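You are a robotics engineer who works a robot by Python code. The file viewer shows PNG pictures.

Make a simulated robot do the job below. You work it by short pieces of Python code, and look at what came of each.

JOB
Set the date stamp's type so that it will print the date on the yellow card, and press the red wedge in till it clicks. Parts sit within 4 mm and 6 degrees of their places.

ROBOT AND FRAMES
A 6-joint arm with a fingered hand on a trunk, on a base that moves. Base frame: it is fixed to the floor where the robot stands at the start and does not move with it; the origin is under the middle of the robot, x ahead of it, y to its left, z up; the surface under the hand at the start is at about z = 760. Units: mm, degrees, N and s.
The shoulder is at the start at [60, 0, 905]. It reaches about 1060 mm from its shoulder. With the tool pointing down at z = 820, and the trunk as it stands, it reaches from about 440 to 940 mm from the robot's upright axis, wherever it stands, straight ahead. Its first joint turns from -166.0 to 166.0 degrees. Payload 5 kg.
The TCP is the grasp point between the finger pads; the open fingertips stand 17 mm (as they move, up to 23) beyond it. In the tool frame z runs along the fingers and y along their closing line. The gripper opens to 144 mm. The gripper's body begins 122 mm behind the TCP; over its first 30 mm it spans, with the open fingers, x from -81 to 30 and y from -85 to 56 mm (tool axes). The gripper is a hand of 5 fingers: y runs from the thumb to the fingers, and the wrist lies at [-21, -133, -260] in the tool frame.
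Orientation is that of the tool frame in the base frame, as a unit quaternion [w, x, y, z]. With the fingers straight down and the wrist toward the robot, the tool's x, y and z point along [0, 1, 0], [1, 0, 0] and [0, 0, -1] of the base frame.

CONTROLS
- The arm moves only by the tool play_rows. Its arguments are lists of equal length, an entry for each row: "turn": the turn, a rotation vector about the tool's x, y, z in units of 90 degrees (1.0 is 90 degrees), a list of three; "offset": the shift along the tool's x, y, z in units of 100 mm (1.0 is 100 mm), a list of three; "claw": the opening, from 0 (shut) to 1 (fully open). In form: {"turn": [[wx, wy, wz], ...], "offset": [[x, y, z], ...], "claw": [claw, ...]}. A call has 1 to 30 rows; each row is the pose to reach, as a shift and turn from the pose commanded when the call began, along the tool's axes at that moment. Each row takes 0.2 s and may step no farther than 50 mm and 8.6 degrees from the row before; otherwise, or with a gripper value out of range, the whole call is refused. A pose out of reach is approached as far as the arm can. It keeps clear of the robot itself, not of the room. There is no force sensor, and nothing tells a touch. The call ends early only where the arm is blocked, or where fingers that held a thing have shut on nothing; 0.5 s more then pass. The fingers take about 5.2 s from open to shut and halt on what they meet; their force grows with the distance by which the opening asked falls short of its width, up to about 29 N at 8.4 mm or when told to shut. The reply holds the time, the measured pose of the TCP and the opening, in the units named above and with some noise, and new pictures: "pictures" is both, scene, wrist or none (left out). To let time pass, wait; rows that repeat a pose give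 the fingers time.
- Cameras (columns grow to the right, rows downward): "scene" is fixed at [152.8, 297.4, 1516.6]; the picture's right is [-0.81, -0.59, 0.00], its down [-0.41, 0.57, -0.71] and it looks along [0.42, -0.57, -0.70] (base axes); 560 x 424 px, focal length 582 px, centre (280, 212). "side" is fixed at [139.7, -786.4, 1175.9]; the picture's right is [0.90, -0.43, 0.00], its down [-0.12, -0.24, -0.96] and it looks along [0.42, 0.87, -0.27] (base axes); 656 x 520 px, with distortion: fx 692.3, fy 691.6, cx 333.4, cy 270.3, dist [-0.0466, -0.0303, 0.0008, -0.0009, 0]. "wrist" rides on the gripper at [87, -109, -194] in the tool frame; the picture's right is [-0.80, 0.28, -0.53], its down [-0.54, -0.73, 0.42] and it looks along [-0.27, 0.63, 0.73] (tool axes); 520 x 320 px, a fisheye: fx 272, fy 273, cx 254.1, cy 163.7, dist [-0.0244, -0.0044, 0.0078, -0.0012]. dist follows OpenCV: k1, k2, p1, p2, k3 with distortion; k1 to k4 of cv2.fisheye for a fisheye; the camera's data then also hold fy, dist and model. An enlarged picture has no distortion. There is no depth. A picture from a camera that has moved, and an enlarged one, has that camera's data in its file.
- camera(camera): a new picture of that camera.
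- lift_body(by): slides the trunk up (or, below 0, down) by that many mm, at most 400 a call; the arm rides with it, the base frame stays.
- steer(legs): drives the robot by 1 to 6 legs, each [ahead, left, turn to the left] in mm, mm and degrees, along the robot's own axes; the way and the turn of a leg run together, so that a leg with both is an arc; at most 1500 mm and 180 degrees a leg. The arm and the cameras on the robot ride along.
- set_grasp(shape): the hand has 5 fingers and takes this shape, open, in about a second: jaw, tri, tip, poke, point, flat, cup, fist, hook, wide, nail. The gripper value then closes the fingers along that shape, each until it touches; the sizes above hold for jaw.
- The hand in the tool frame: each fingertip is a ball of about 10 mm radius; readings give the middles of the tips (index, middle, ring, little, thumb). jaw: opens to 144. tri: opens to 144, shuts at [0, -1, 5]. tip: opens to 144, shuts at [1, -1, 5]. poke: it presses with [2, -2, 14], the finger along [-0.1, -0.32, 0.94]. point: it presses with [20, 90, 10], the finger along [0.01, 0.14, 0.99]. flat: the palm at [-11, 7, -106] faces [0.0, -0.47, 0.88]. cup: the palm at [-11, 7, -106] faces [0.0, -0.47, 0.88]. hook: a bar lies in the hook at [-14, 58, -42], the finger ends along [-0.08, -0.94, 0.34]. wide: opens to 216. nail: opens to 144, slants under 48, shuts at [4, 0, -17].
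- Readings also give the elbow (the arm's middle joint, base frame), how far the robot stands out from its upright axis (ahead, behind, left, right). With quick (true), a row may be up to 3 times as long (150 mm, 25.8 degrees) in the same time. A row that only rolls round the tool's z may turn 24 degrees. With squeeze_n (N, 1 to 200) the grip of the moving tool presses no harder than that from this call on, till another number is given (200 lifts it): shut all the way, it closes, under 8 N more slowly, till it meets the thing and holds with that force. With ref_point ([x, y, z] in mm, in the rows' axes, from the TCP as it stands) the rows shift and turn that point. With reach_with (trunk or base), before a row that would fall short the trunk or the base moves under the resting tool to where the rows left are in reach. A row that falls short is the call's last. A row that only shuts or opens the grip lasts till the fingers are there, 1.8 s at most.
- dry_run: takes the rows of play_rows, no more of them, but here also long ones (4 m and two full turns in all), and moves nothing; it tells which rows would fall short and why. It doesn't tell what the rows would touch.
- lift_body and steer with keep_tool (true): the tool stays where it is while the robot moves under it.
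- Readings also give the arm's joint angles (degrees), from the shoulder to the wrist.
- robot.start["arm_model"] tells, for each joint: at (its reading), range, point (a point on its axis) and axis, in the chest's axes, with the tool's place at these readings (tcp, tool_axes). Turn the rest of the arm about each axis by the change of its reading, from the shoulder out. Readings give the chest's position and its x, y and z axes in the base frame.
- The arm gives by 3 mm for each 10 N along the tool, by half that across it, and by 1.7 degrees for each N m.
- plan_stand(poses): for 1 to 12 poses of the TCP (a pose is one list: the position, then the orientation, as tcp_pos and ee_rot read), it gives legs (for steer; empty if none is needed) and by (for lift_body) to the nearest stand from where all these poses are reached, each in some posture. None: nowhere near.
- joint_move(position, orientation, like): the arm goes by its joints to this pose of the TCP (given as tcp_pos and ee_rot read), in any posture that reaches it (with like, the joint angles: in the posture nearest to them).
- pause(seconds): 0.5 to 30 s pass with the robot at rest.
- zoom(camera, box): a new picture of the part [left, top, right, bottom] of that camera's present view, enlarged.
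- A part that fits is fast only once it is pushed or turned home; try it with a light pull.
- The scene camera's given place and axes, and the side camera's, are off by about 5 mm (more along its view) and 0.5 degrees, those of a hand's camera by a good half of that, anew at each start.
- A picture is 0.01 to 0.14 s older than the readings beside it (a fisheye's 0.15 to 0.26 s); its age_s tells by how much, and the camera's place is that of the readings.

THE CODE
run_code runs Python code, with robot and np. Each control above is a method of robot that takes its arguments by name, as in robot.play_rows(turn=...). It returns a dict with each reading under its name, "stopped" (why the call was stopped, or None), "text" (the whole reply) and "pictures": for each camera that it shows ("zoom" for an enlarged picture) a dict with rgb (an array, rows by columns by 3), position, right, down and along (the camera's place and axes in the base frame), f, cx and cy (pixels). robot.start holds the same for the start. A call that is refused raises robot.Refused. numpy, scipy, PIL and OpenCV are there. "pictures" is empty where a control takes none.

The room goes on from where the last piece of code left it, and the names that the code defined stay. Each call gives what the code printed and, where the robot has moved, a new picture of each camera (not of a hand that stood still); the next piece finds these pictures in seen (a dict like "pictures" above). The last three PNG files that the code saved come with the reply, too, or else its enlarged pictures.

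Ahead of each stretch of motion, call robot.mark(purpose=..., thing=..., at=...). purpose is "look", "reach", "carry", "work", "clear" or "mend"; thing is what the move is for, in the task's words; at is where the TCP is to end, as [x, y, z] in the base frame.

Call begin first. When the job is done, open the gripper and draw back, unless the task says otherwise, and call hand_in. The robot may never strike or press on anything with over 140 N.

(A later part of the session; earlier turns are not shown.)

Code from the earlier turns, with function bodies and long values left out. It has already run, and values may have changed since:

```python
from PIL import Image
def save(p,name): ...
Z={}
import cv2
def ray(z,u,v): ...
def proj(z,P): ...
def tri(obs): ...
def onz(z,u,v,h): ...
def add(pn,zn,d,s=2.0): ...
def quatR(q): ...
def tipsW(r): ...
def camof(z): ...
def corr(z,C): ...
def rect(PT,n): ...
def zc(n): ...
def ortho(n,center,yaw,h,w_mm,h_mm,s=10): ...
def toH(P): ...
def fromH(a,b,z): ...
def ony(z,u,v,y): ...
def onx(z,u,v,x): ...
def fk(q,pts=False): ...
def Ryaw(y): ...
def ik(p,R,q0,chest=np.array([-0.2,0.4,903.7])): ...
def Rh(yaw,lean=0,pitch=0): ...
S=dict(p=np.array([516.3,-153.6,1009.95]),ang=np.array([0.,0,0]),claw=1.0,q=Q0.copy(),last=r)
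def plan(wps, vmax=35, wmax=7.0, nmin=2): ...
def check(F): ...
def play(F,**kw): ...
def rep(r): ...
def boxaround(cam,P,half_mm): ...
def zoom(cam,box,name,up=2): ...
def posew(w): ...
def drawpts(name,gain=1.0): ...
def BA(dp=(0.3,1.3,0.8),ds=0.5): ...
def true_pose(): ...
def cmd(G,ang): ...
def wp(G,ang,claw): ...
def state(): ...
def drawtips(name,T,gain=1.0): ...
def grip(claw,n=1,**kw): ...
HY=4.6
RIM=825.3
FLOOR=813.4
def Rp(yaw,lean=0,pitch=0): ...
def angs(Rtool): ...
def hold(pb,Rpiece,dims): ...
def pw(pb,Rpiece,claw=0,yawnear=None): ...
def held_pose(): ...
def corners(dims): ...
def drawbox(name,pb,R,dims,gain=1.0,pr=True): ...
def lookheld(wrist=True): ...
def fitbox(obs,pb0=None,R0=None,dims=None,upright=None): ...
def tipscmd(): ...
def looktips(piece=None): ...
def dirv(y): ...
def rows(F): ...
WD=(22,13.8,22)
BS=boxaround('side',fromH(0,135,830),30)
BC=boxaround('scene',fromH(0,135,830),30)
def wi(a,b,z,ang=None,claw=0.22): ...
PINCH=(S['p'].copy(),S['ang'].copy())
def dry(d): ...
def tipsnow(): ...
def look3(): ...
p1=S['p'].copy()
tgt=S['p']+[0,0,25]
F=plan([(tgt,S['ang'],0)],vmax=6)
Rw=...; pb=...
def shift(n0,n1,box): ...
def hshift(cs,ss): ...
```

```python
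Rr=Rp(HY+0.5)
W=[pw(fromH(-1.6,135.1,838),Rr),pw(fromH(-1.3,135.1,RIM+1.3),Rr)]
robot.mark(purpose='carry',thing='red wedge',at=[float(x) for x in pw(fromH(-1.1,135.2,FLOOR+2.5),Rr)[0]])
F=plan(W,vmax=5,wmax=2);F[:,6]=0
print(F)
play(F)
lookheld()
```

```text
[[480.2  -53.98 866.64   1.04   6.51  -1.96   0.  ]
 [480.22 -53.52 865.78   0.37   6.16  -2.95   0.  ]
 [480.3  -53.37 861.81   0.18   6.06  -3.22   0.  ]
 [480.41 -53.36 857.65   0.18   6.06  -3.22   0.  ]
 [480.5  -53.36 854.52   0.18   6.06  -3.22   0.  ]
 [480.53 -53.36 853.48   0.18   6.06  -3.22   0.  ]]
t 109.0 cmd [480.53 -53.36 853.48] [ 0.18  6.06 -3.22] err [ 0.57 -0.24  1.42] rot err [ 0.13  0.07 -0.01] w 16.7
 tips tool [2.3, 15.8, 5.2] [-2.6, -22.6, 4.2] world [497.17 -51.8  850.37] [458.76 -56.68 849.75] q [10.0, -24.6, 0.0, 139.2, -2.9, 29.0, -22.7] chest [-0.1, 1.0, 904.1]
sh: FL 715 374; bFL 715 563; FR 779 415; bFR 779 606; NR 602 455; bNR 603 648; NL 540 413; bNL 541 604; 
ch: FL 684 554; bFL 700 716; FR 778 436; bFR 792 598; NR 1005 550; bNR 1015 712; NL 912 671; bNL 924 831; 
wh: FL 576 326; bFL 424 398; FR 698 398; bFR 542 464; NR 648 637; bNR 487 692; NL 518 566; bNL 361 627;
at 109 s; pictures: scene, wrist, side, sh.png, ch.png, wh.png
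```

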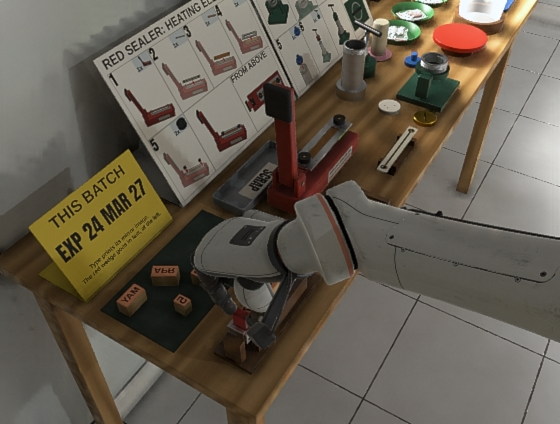

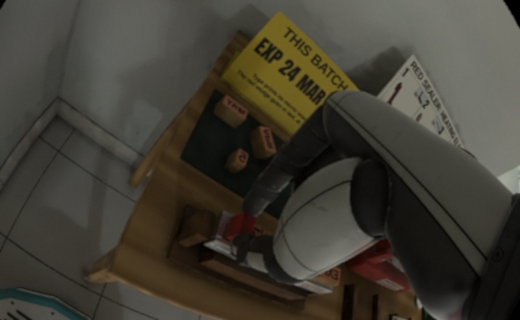

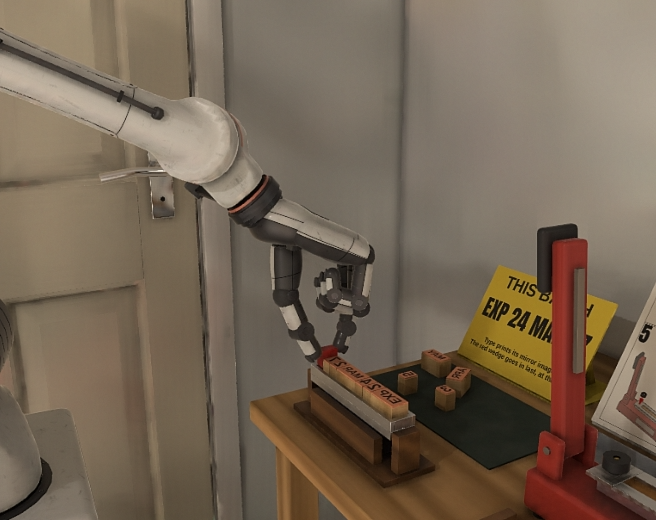

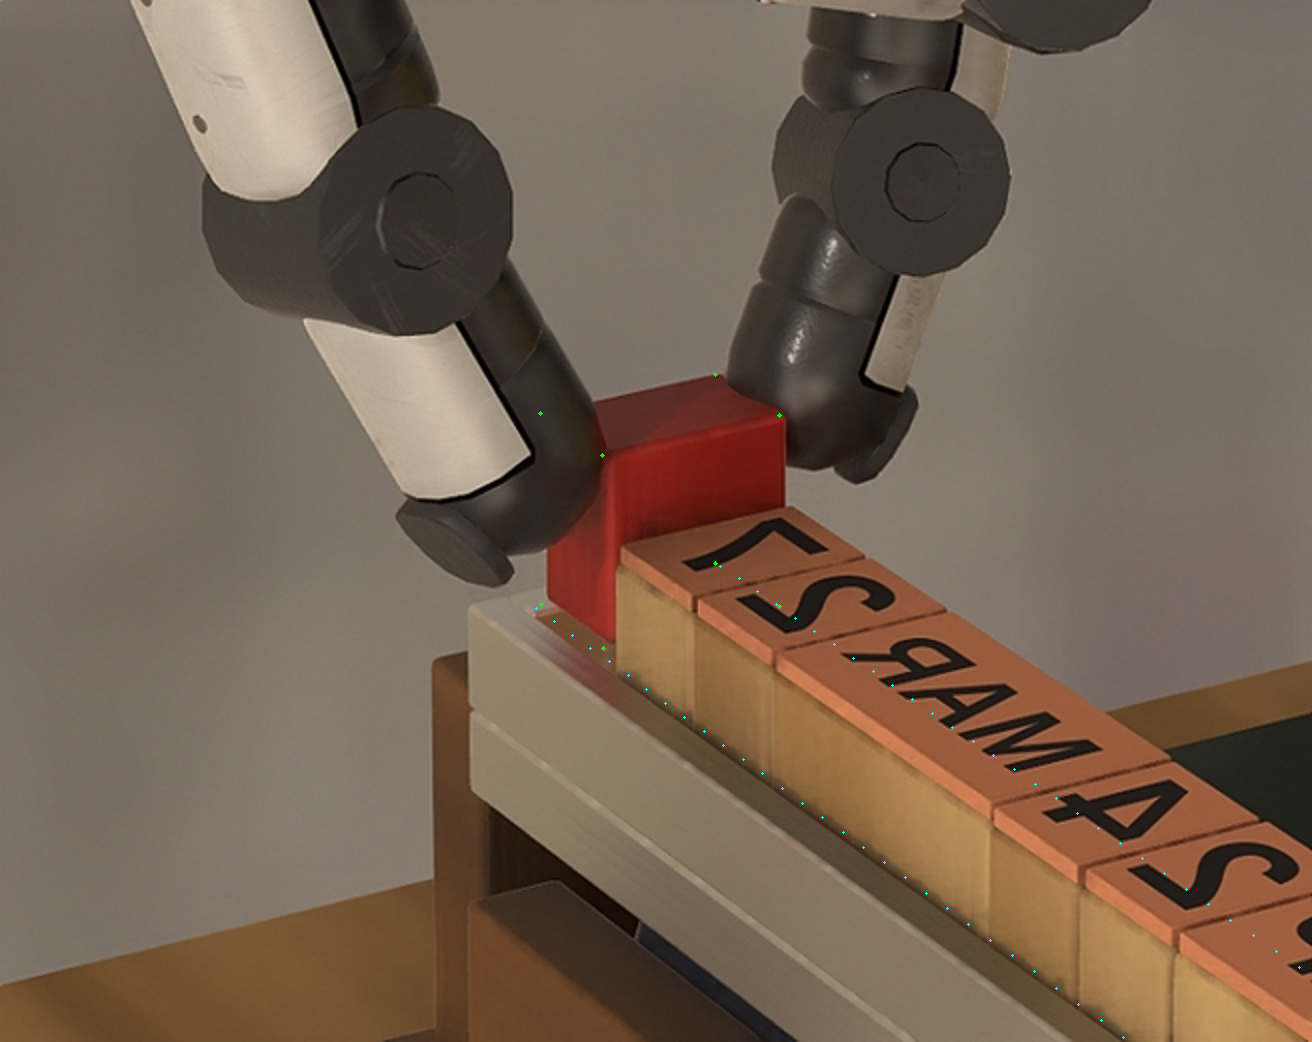

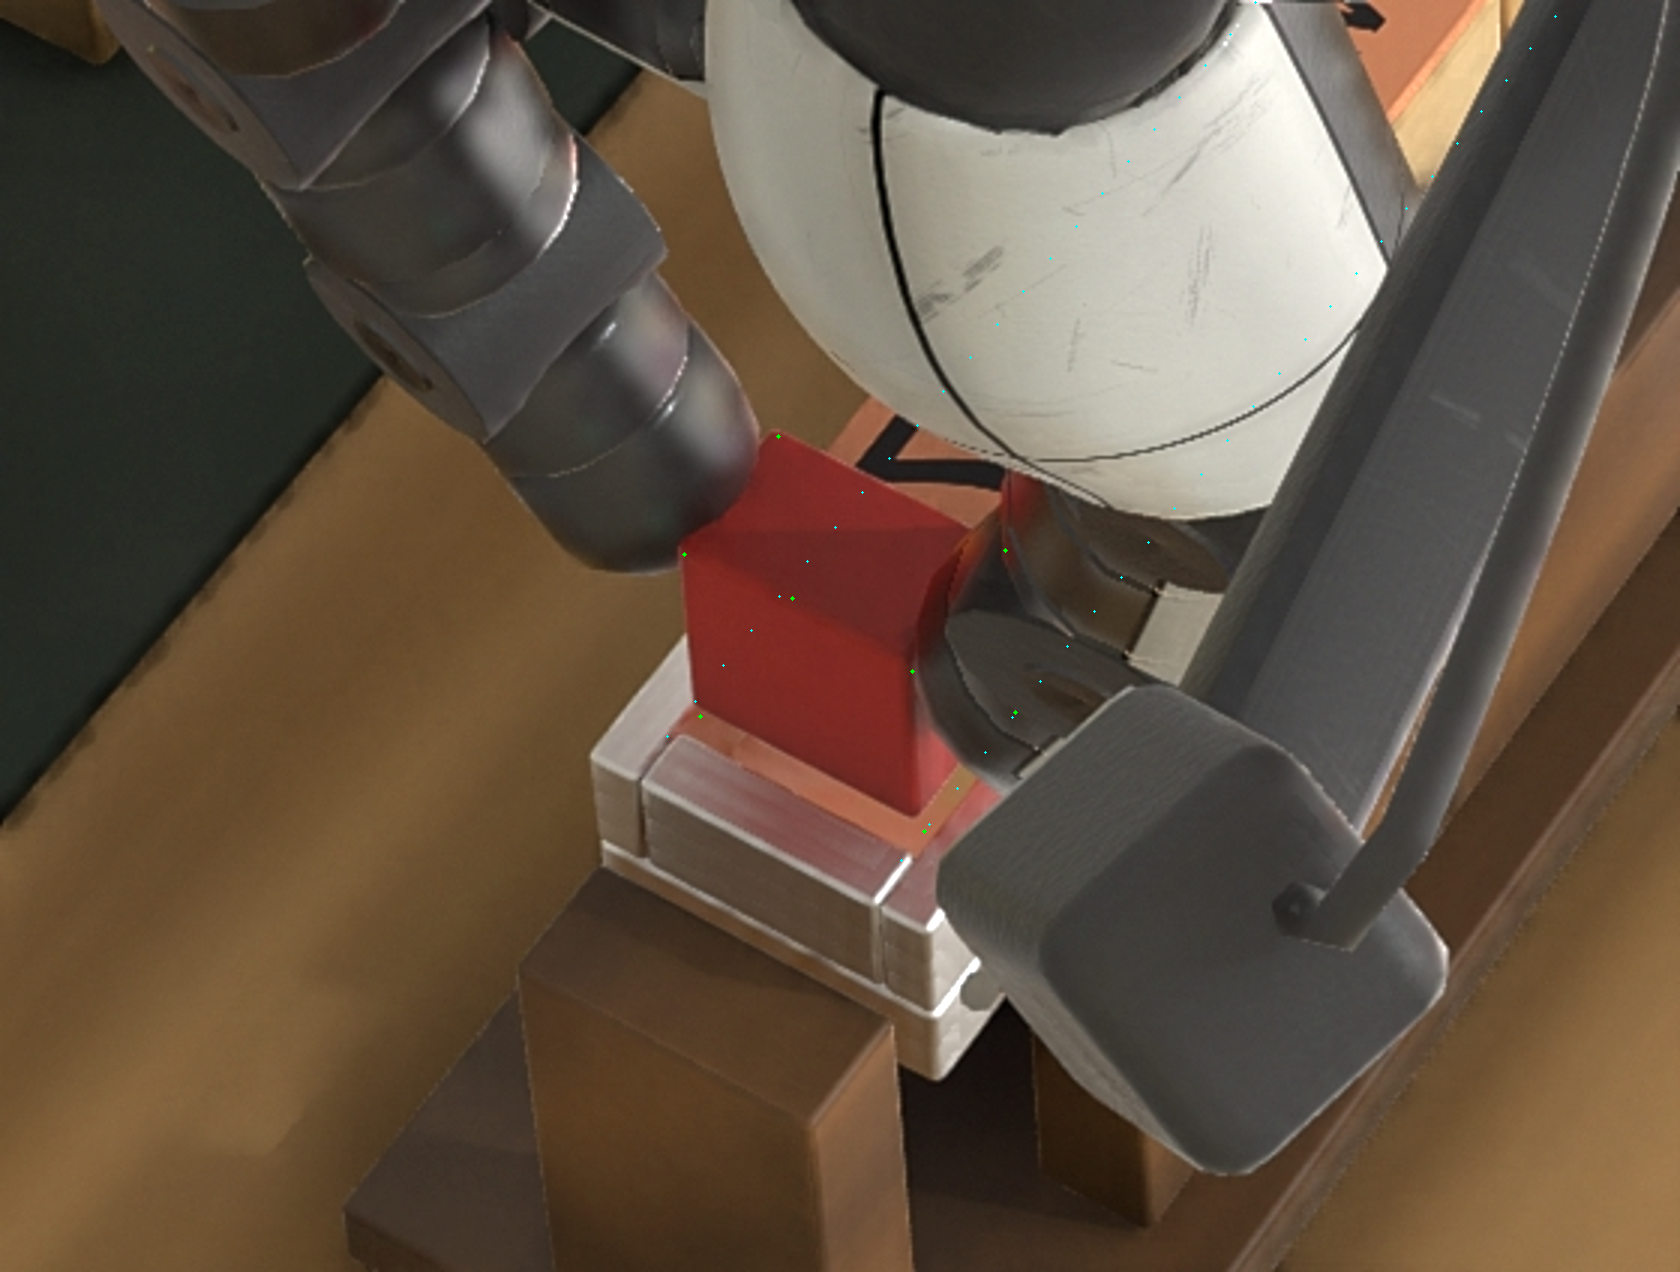

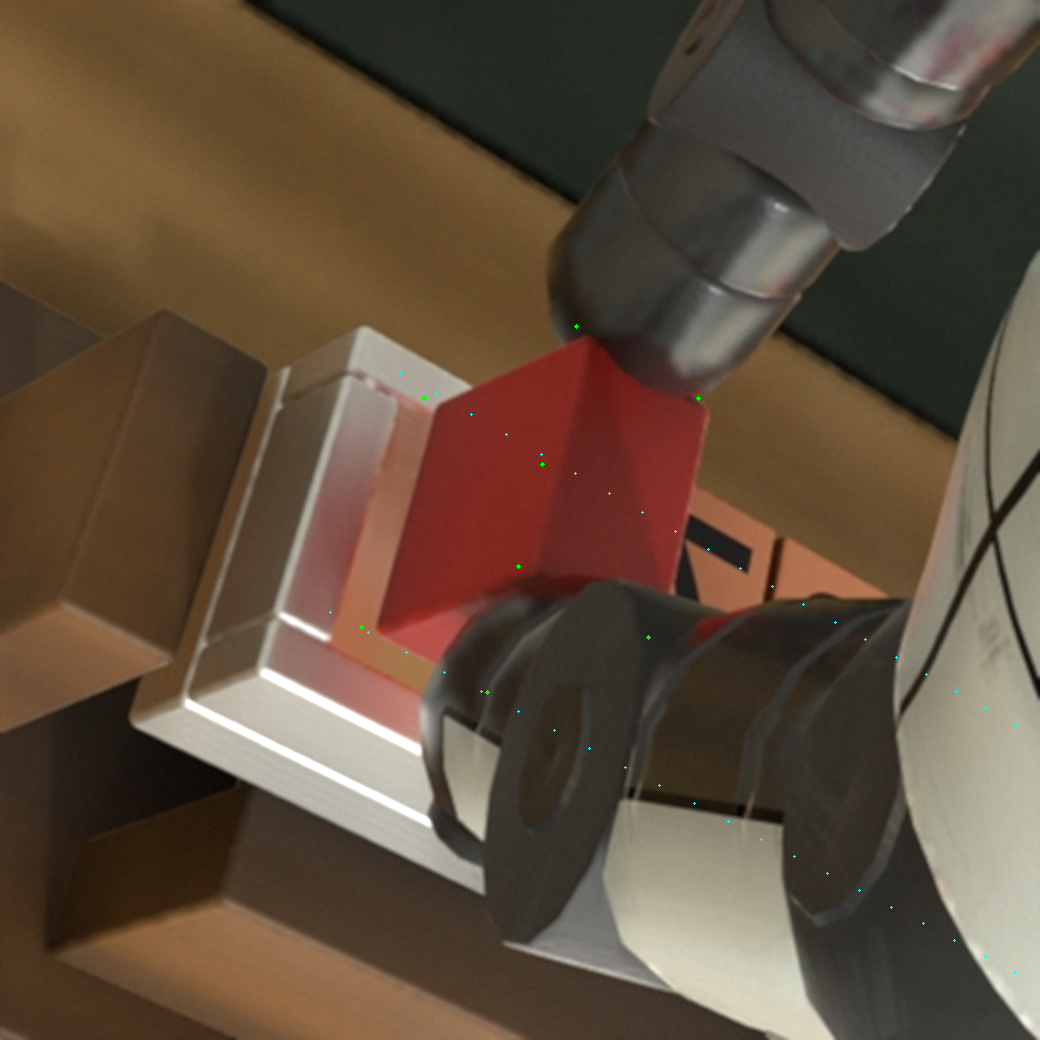

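```python
pb,Rw=fitbox(dict(sh={'FL':(721,373),'FR':(785,414),'NR':(609,453),'bNL':(547,600),'bNR':(611,644)},ch={'FL':(681,545),'FR':(776,428),'bFL':(696,706),'bNL':(916,818)}))
hold(pb,Rw,WD)
```

```text
rms 0.59 max 2.0 pb [480.3  -55.1  826.98] slot [ -0.66 134.8  826.98] rot about a,b,z [ 0.21 -0.19  0.37] wrist off [0. 0. 0.]
 bottom corners [array([ 10.3, 141.8, 827. ]), array([ 10.4, 128. , 827. ]), array([-11.6, 127.8, 826.9]), array([-11.7, 141.6, 827. ])]
at 109 s; pictures: none, as the robot has not moved
```

```python
W=[pw(fromH(-1.1,135.1,826.3),Rw),pw(fromH(-1.1,135.2,RIM-2.5),Rw)]
F=plan(W,vmax=2.2);F[:,6]=0
print(F)
play(F)
lookheld()
```

```text
[[480.17 -53.17 853.12   0.18   6.06  -3.22   0.  ]
 [480.06 -53.02 851.5    0.18   6.06  -3.22   0.  ]
 [480.05 -53.   849.85   0.18   6.06  -3.22   0.  ]
 [480.05 -52.99 849.31   0.18   6.06  -3.22   0.  ]]
t 110.0 cmd [480.05 -52.99 849.31] [ 0.18  6.06 -3.22] err [ 1.15 -0.21  0.09] rot err [ 0.13  0.07 -0.01] w 16.7
 tips tool [2.3, 15.8, 5.2] [-2.6, -22.6, 4.2] world [497.27 -51.4  844.87] [458.86 -56.28 844.25] q [10.0, -24.4, 0.0, 139.7, -2.7, 28.1, -22.6] chest [-0.1, 1.0, 904.1]
sh: FL 716 383; bFL 717 571; FR 780 425; bFR 780 614; NR 603 466; bNR 604 657; NL 541 423; bNL 542 612; 
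ch: FL 685 564; bFL 700 725; FR 780 447; bFR 792 608; NR 1005 562; bNR 1014 722; NL 912 681; bNL 923 841; 
wh: FL 603 348; bFL 450 417; FR 724 420; bFR 567 483; NR 675 660; bNR 512 712; NL 546 589; bNL 387 648;
at 110 s; pictures: scene, wrist, side, sh.png, ch.png, wh.png
```

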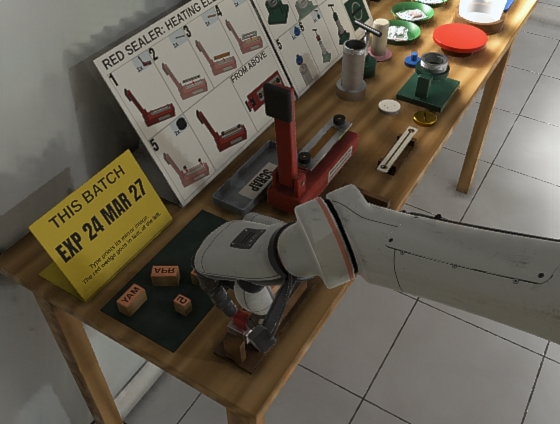

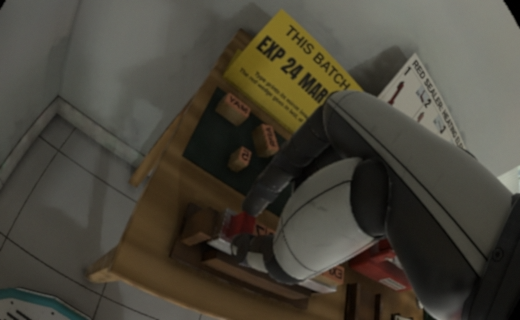

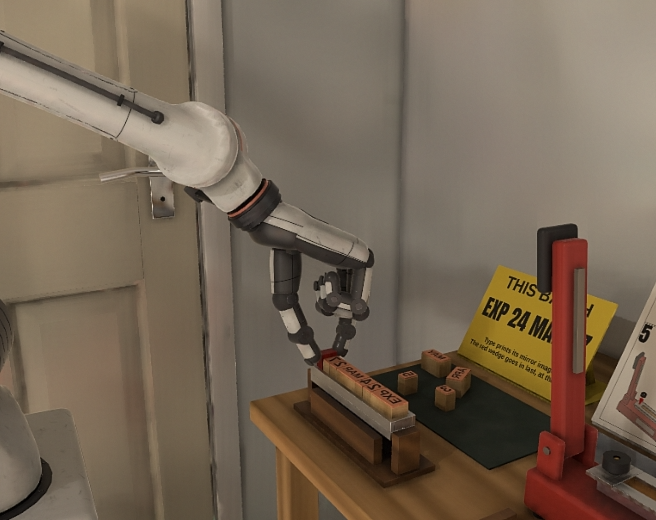

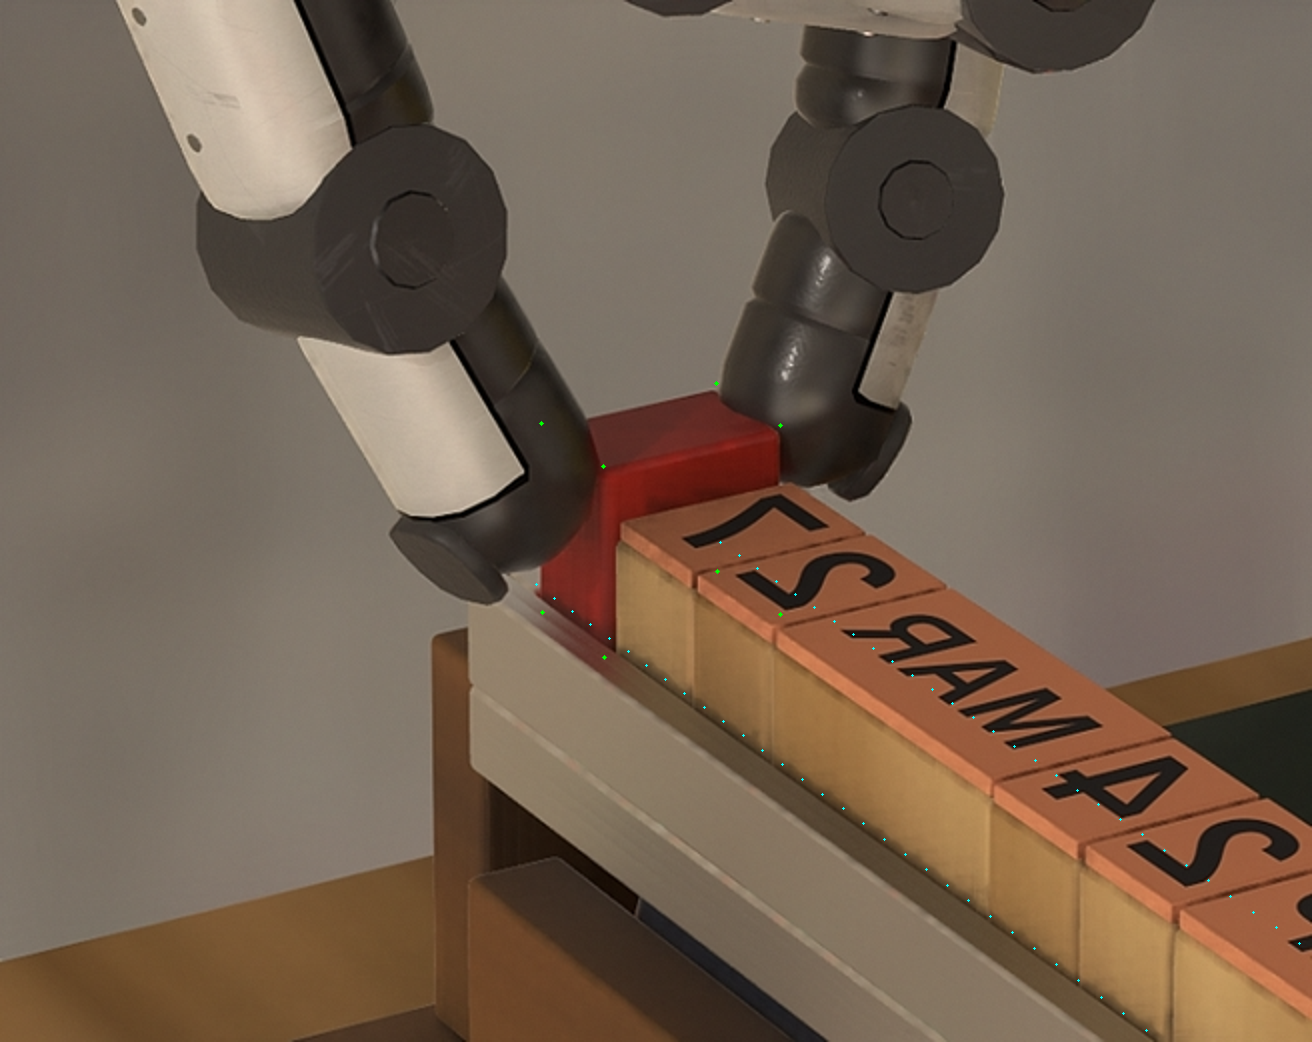

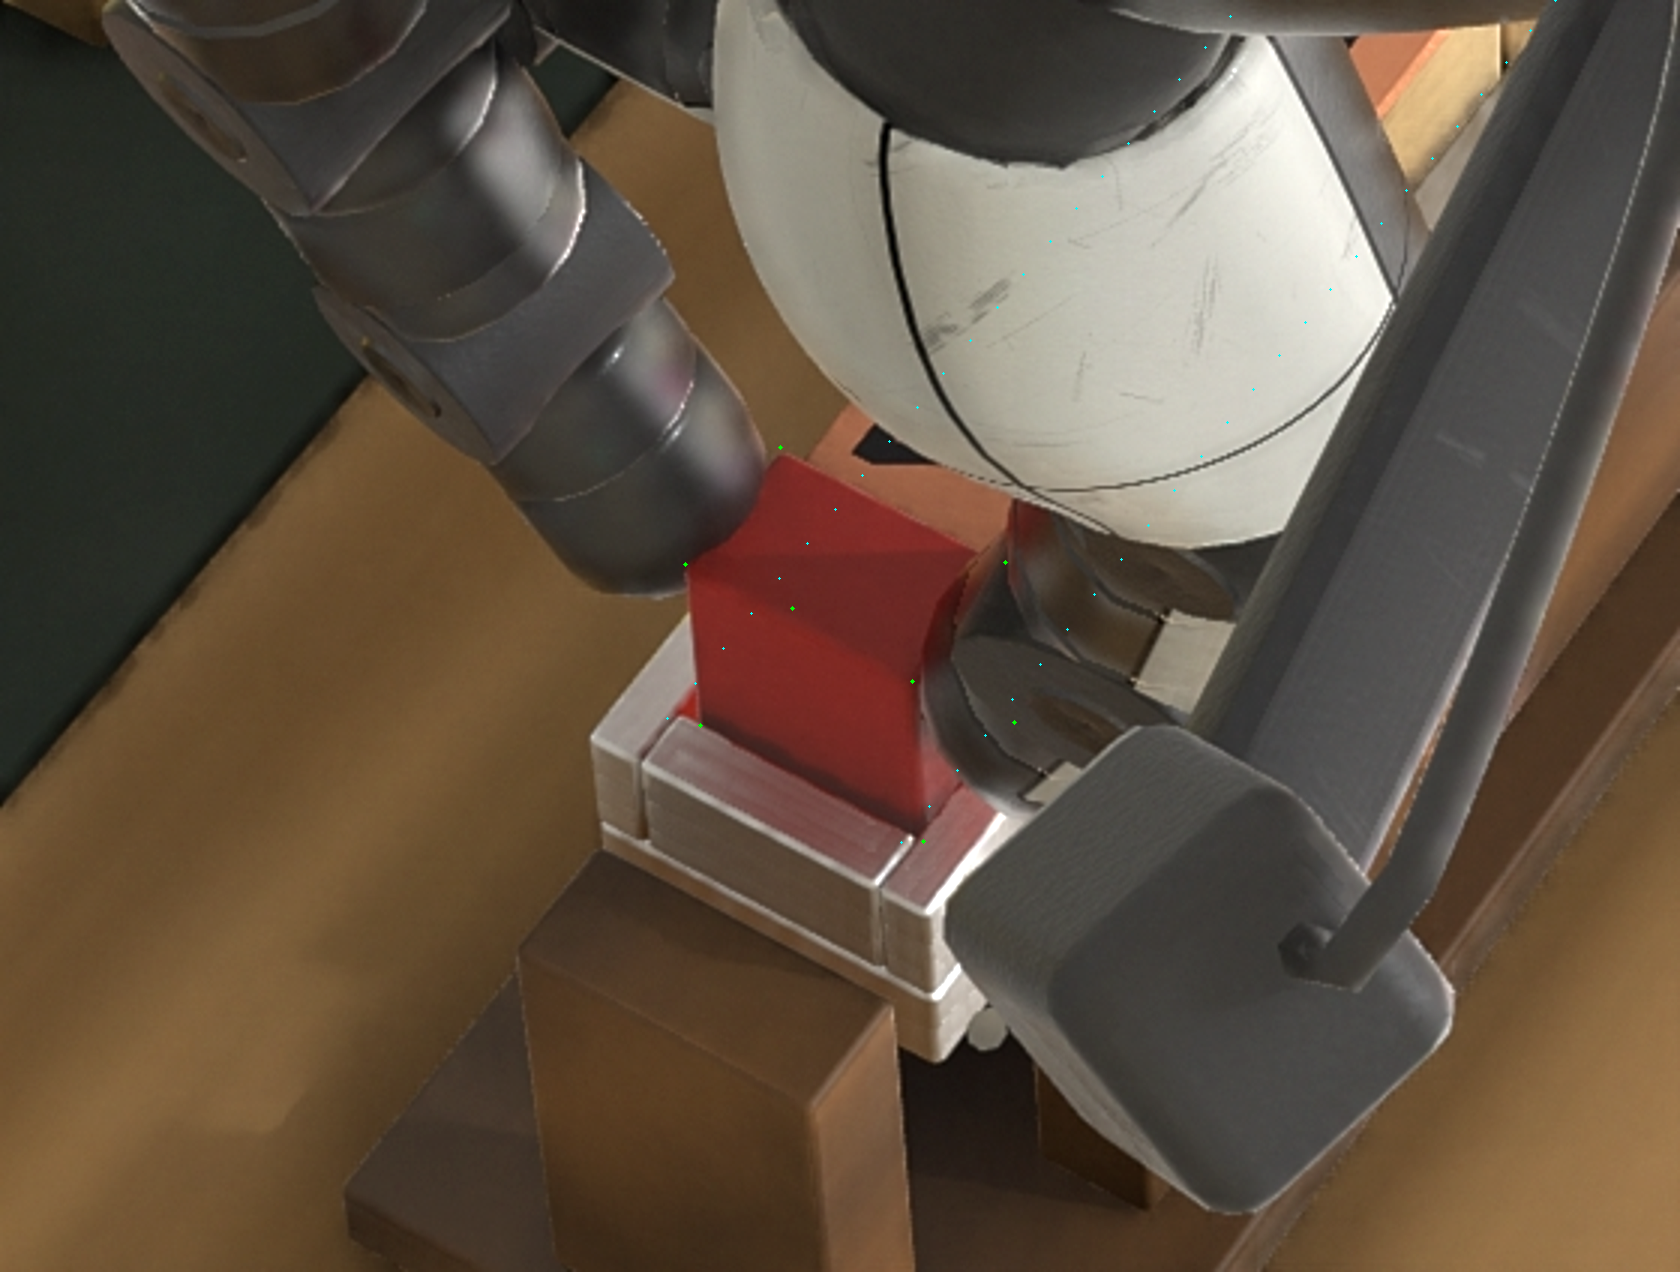

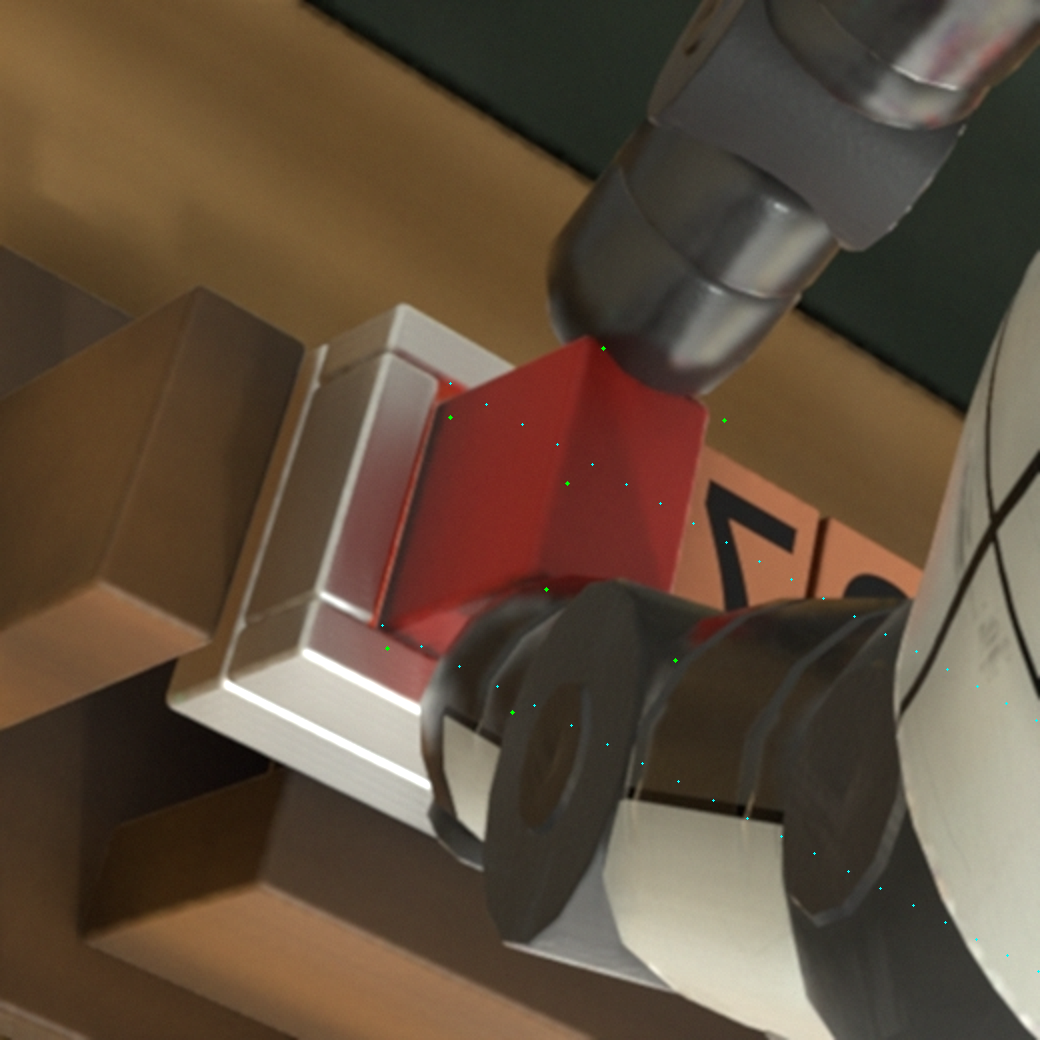

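```python
F=plan([pw(fromH(-1.05,135.3,FLOOR+2.6),Rw)],vmax=4);F[:,6]=0
F=np.vstack([F,F[-1]]);F[-1,6]=0.22
play(F)
def look2():
    zoom('side',BS,'s1');zoom('scene',BC,'c1',3);Image.fromarray(np.clip(Z['c1']['rgb']*1.4,0,255).astype('uint8')).save('c1.png')
look2()
```

```text
t 112.3 cmd [480.1  -52.89 842.51] [ 0.18  6.06 -3.22] err [ 0.3  -1.11  2.19] rot err [ 0.13  0.07 -0.01] w 31.0
 tips tool [0.8, 25.9, 6.1] [-0.2, -28.1, 4.0] world [506.6  -53.76 839.99] [452.56 -54.69 839.2 ] q [10.1, -23.9, 0.0, 140.4, -1.9, 26.8, -22.7] chest [-0.1, 1.0, 904.1]
at 112 s; pictures: scene, wrist, side, s1.png, c1.png
```

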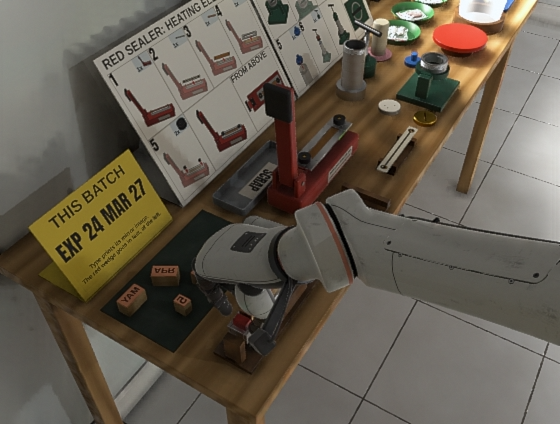

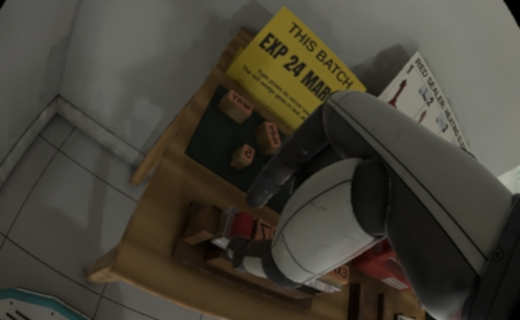

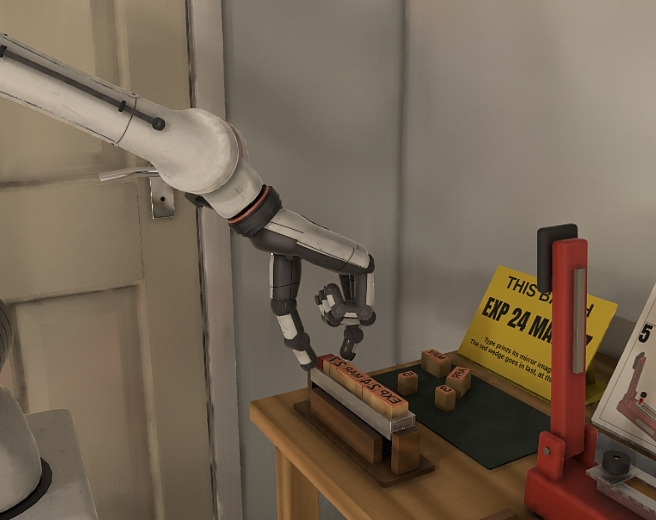

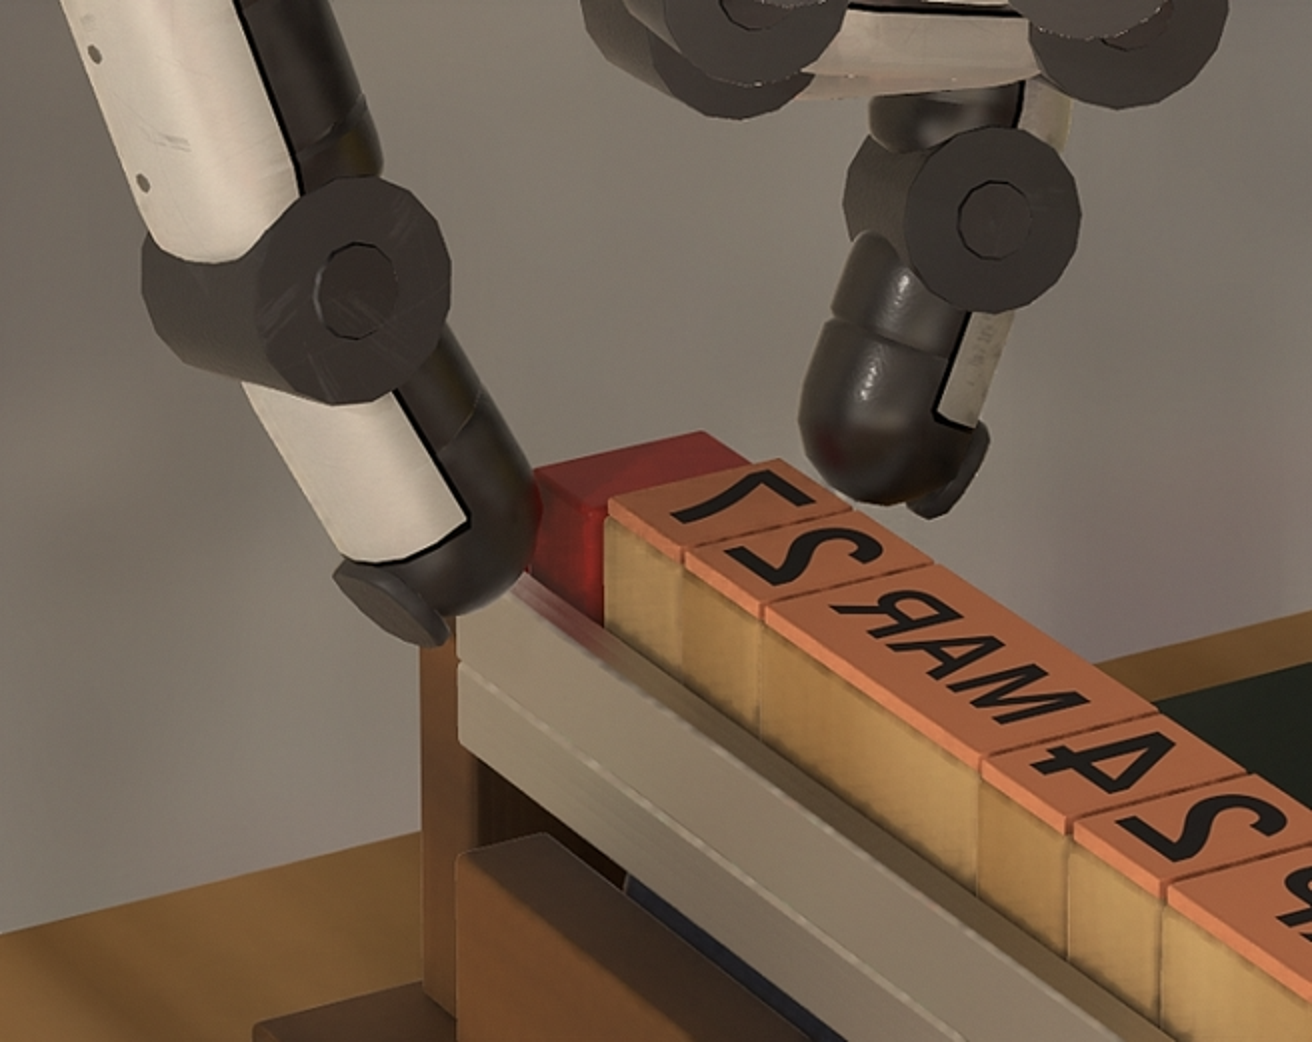

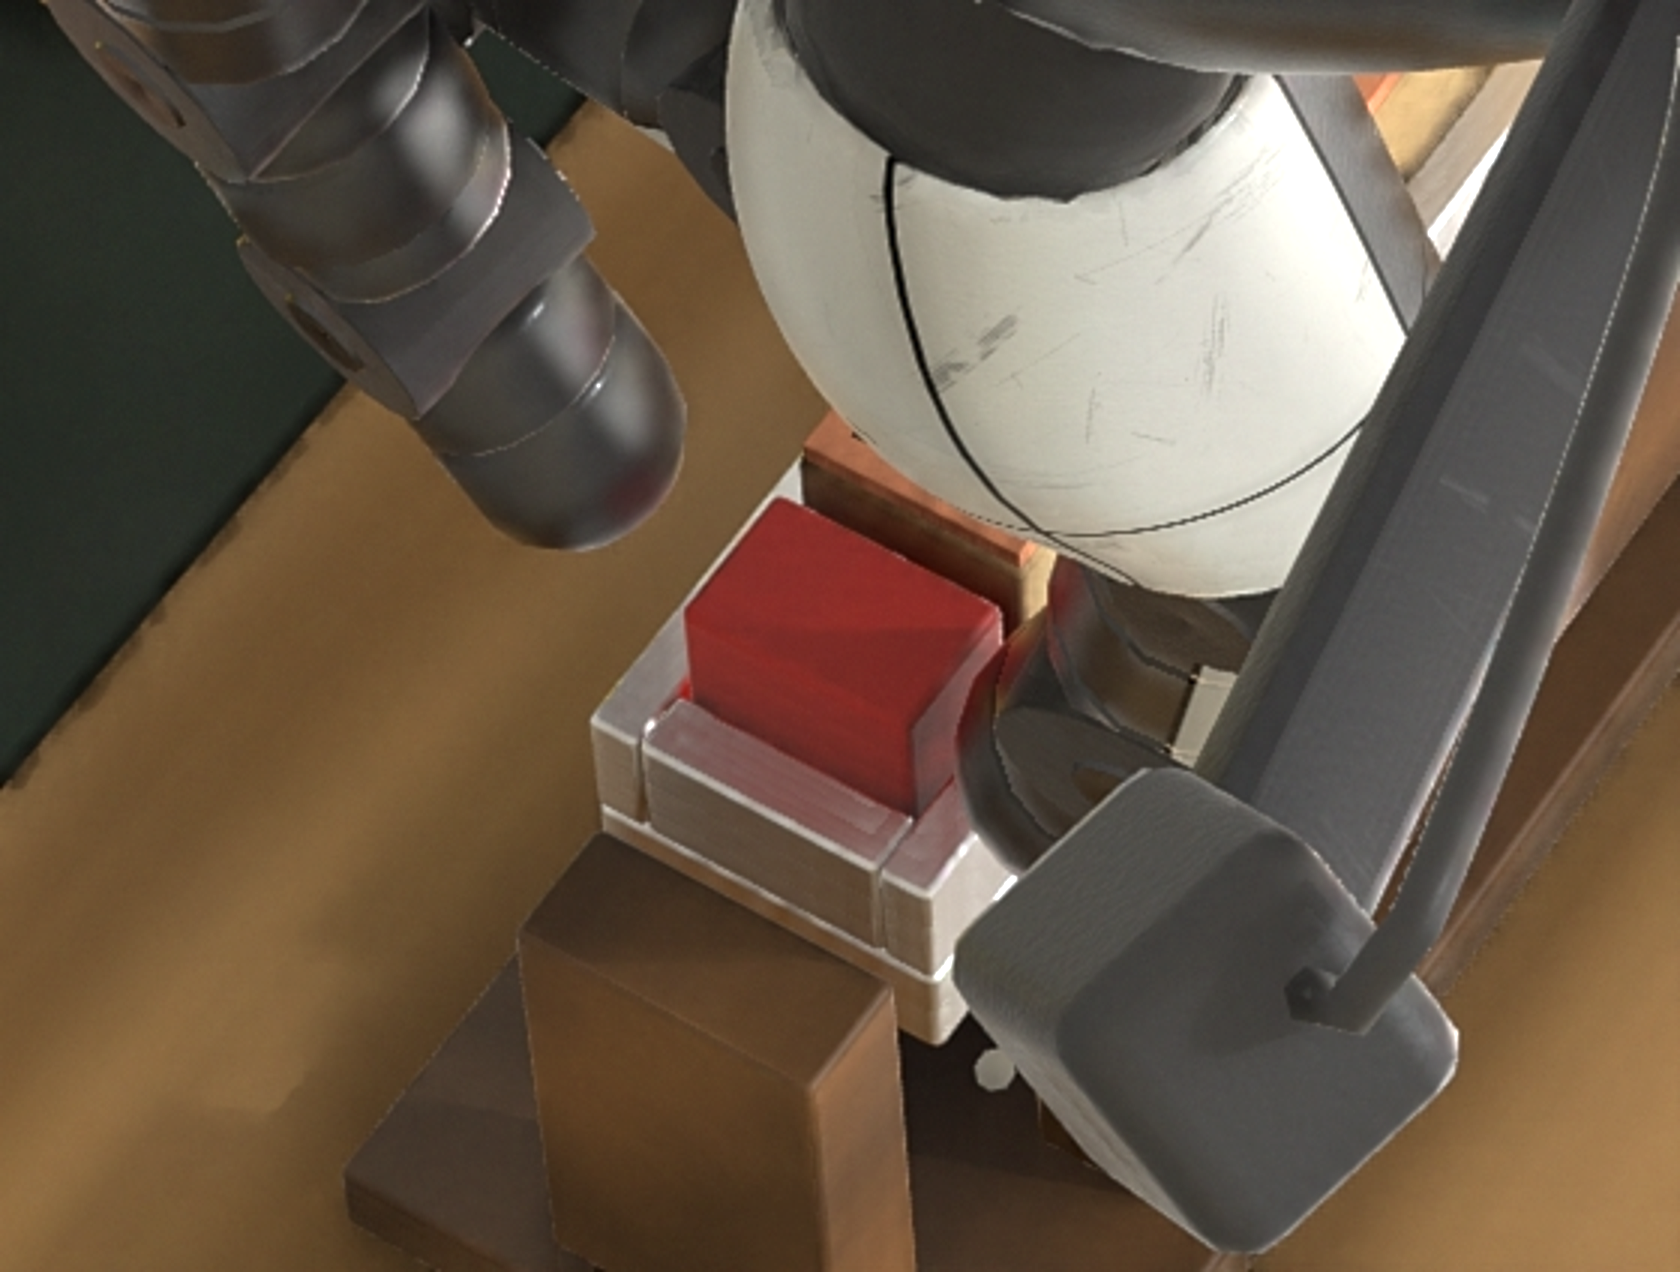

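```python
Z['s_proud2']=Z['s1'];Z['c_proud2']=Z['c1']
A=PINCH[1].copy()
P_pre=np.array([462.1,-54.5,855.2])
W=[(np.array([480,-53.2,852]),S['ang'],0.22),(np.array([473,-54,858]),A,0.05),(np.array([464,-54.5,857.8]),A,0.05),(P_pre,A,0.05)]
robot.mark(purpose='reach',thing='red wedge',at=[float(x) for x in P_pre])
F=plan(W,vmax=5.5)
F[:3,6]=0.22;F[3:,6]=0.05
print(F)
print(robot.dry_run(**rows(F))['text'][:120])
play(F,squeeze_n=200)
B2=np.array([1.4,0,0.1])
look3()
```

```text
[[480.09 -52.9  843.83   0.18   6.06  -3.22   0.22]
 [480.07 -53.   847.79   0.18   6.06  -3.22   0.22]
 [479.76 -53.27 853.03   0.24   6.09  -3.15   0.22]
 [476.22 -53.71 856.84   0.94   6.46  -2.1    0.05]
 [471.19 -54.13 857.99   1.26   6.63  -1.63   0.05]
 [465.92 -54.44 857.9    1.26   6.63  -1.63   0.05]
 [462.6  -54.5  856.42   1.26   6.63  -1.63   0.05]
 [462.1  -54.5  855.2    1.26   6.63  -1.63   0.05]]
every row is in reach
fingertips at the last pose, as now bent (base frame): [[488.0, -54.0, 850.0], [456.0, -60.0, 927.
t 114.4 cmd [462.1 -54.5 855.2] [ 1.26  6.63 -1.63] err [ 0.2 -0.5 -0.6] rot err [-0.12  0.15 -0.12] w 9.5
 tips tool [1.6, 8.5, 3.9] [0.8, -12.4, 2.0] world [470.88 -53.7  850.76] [449.95 -54.69 852.2 ] q [10.5, -27.2, 0.0, 140.2, -4.1, 32.5, -25.2] chest [-0.1, 1.0, 904.2]
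[array([ -8.69, 137.38, 851.48]), array([-29.64, 138.03, 852.87])]
at 114 s; pictures: scene, wrist, side, s1.png, c1.png, w1.png
```

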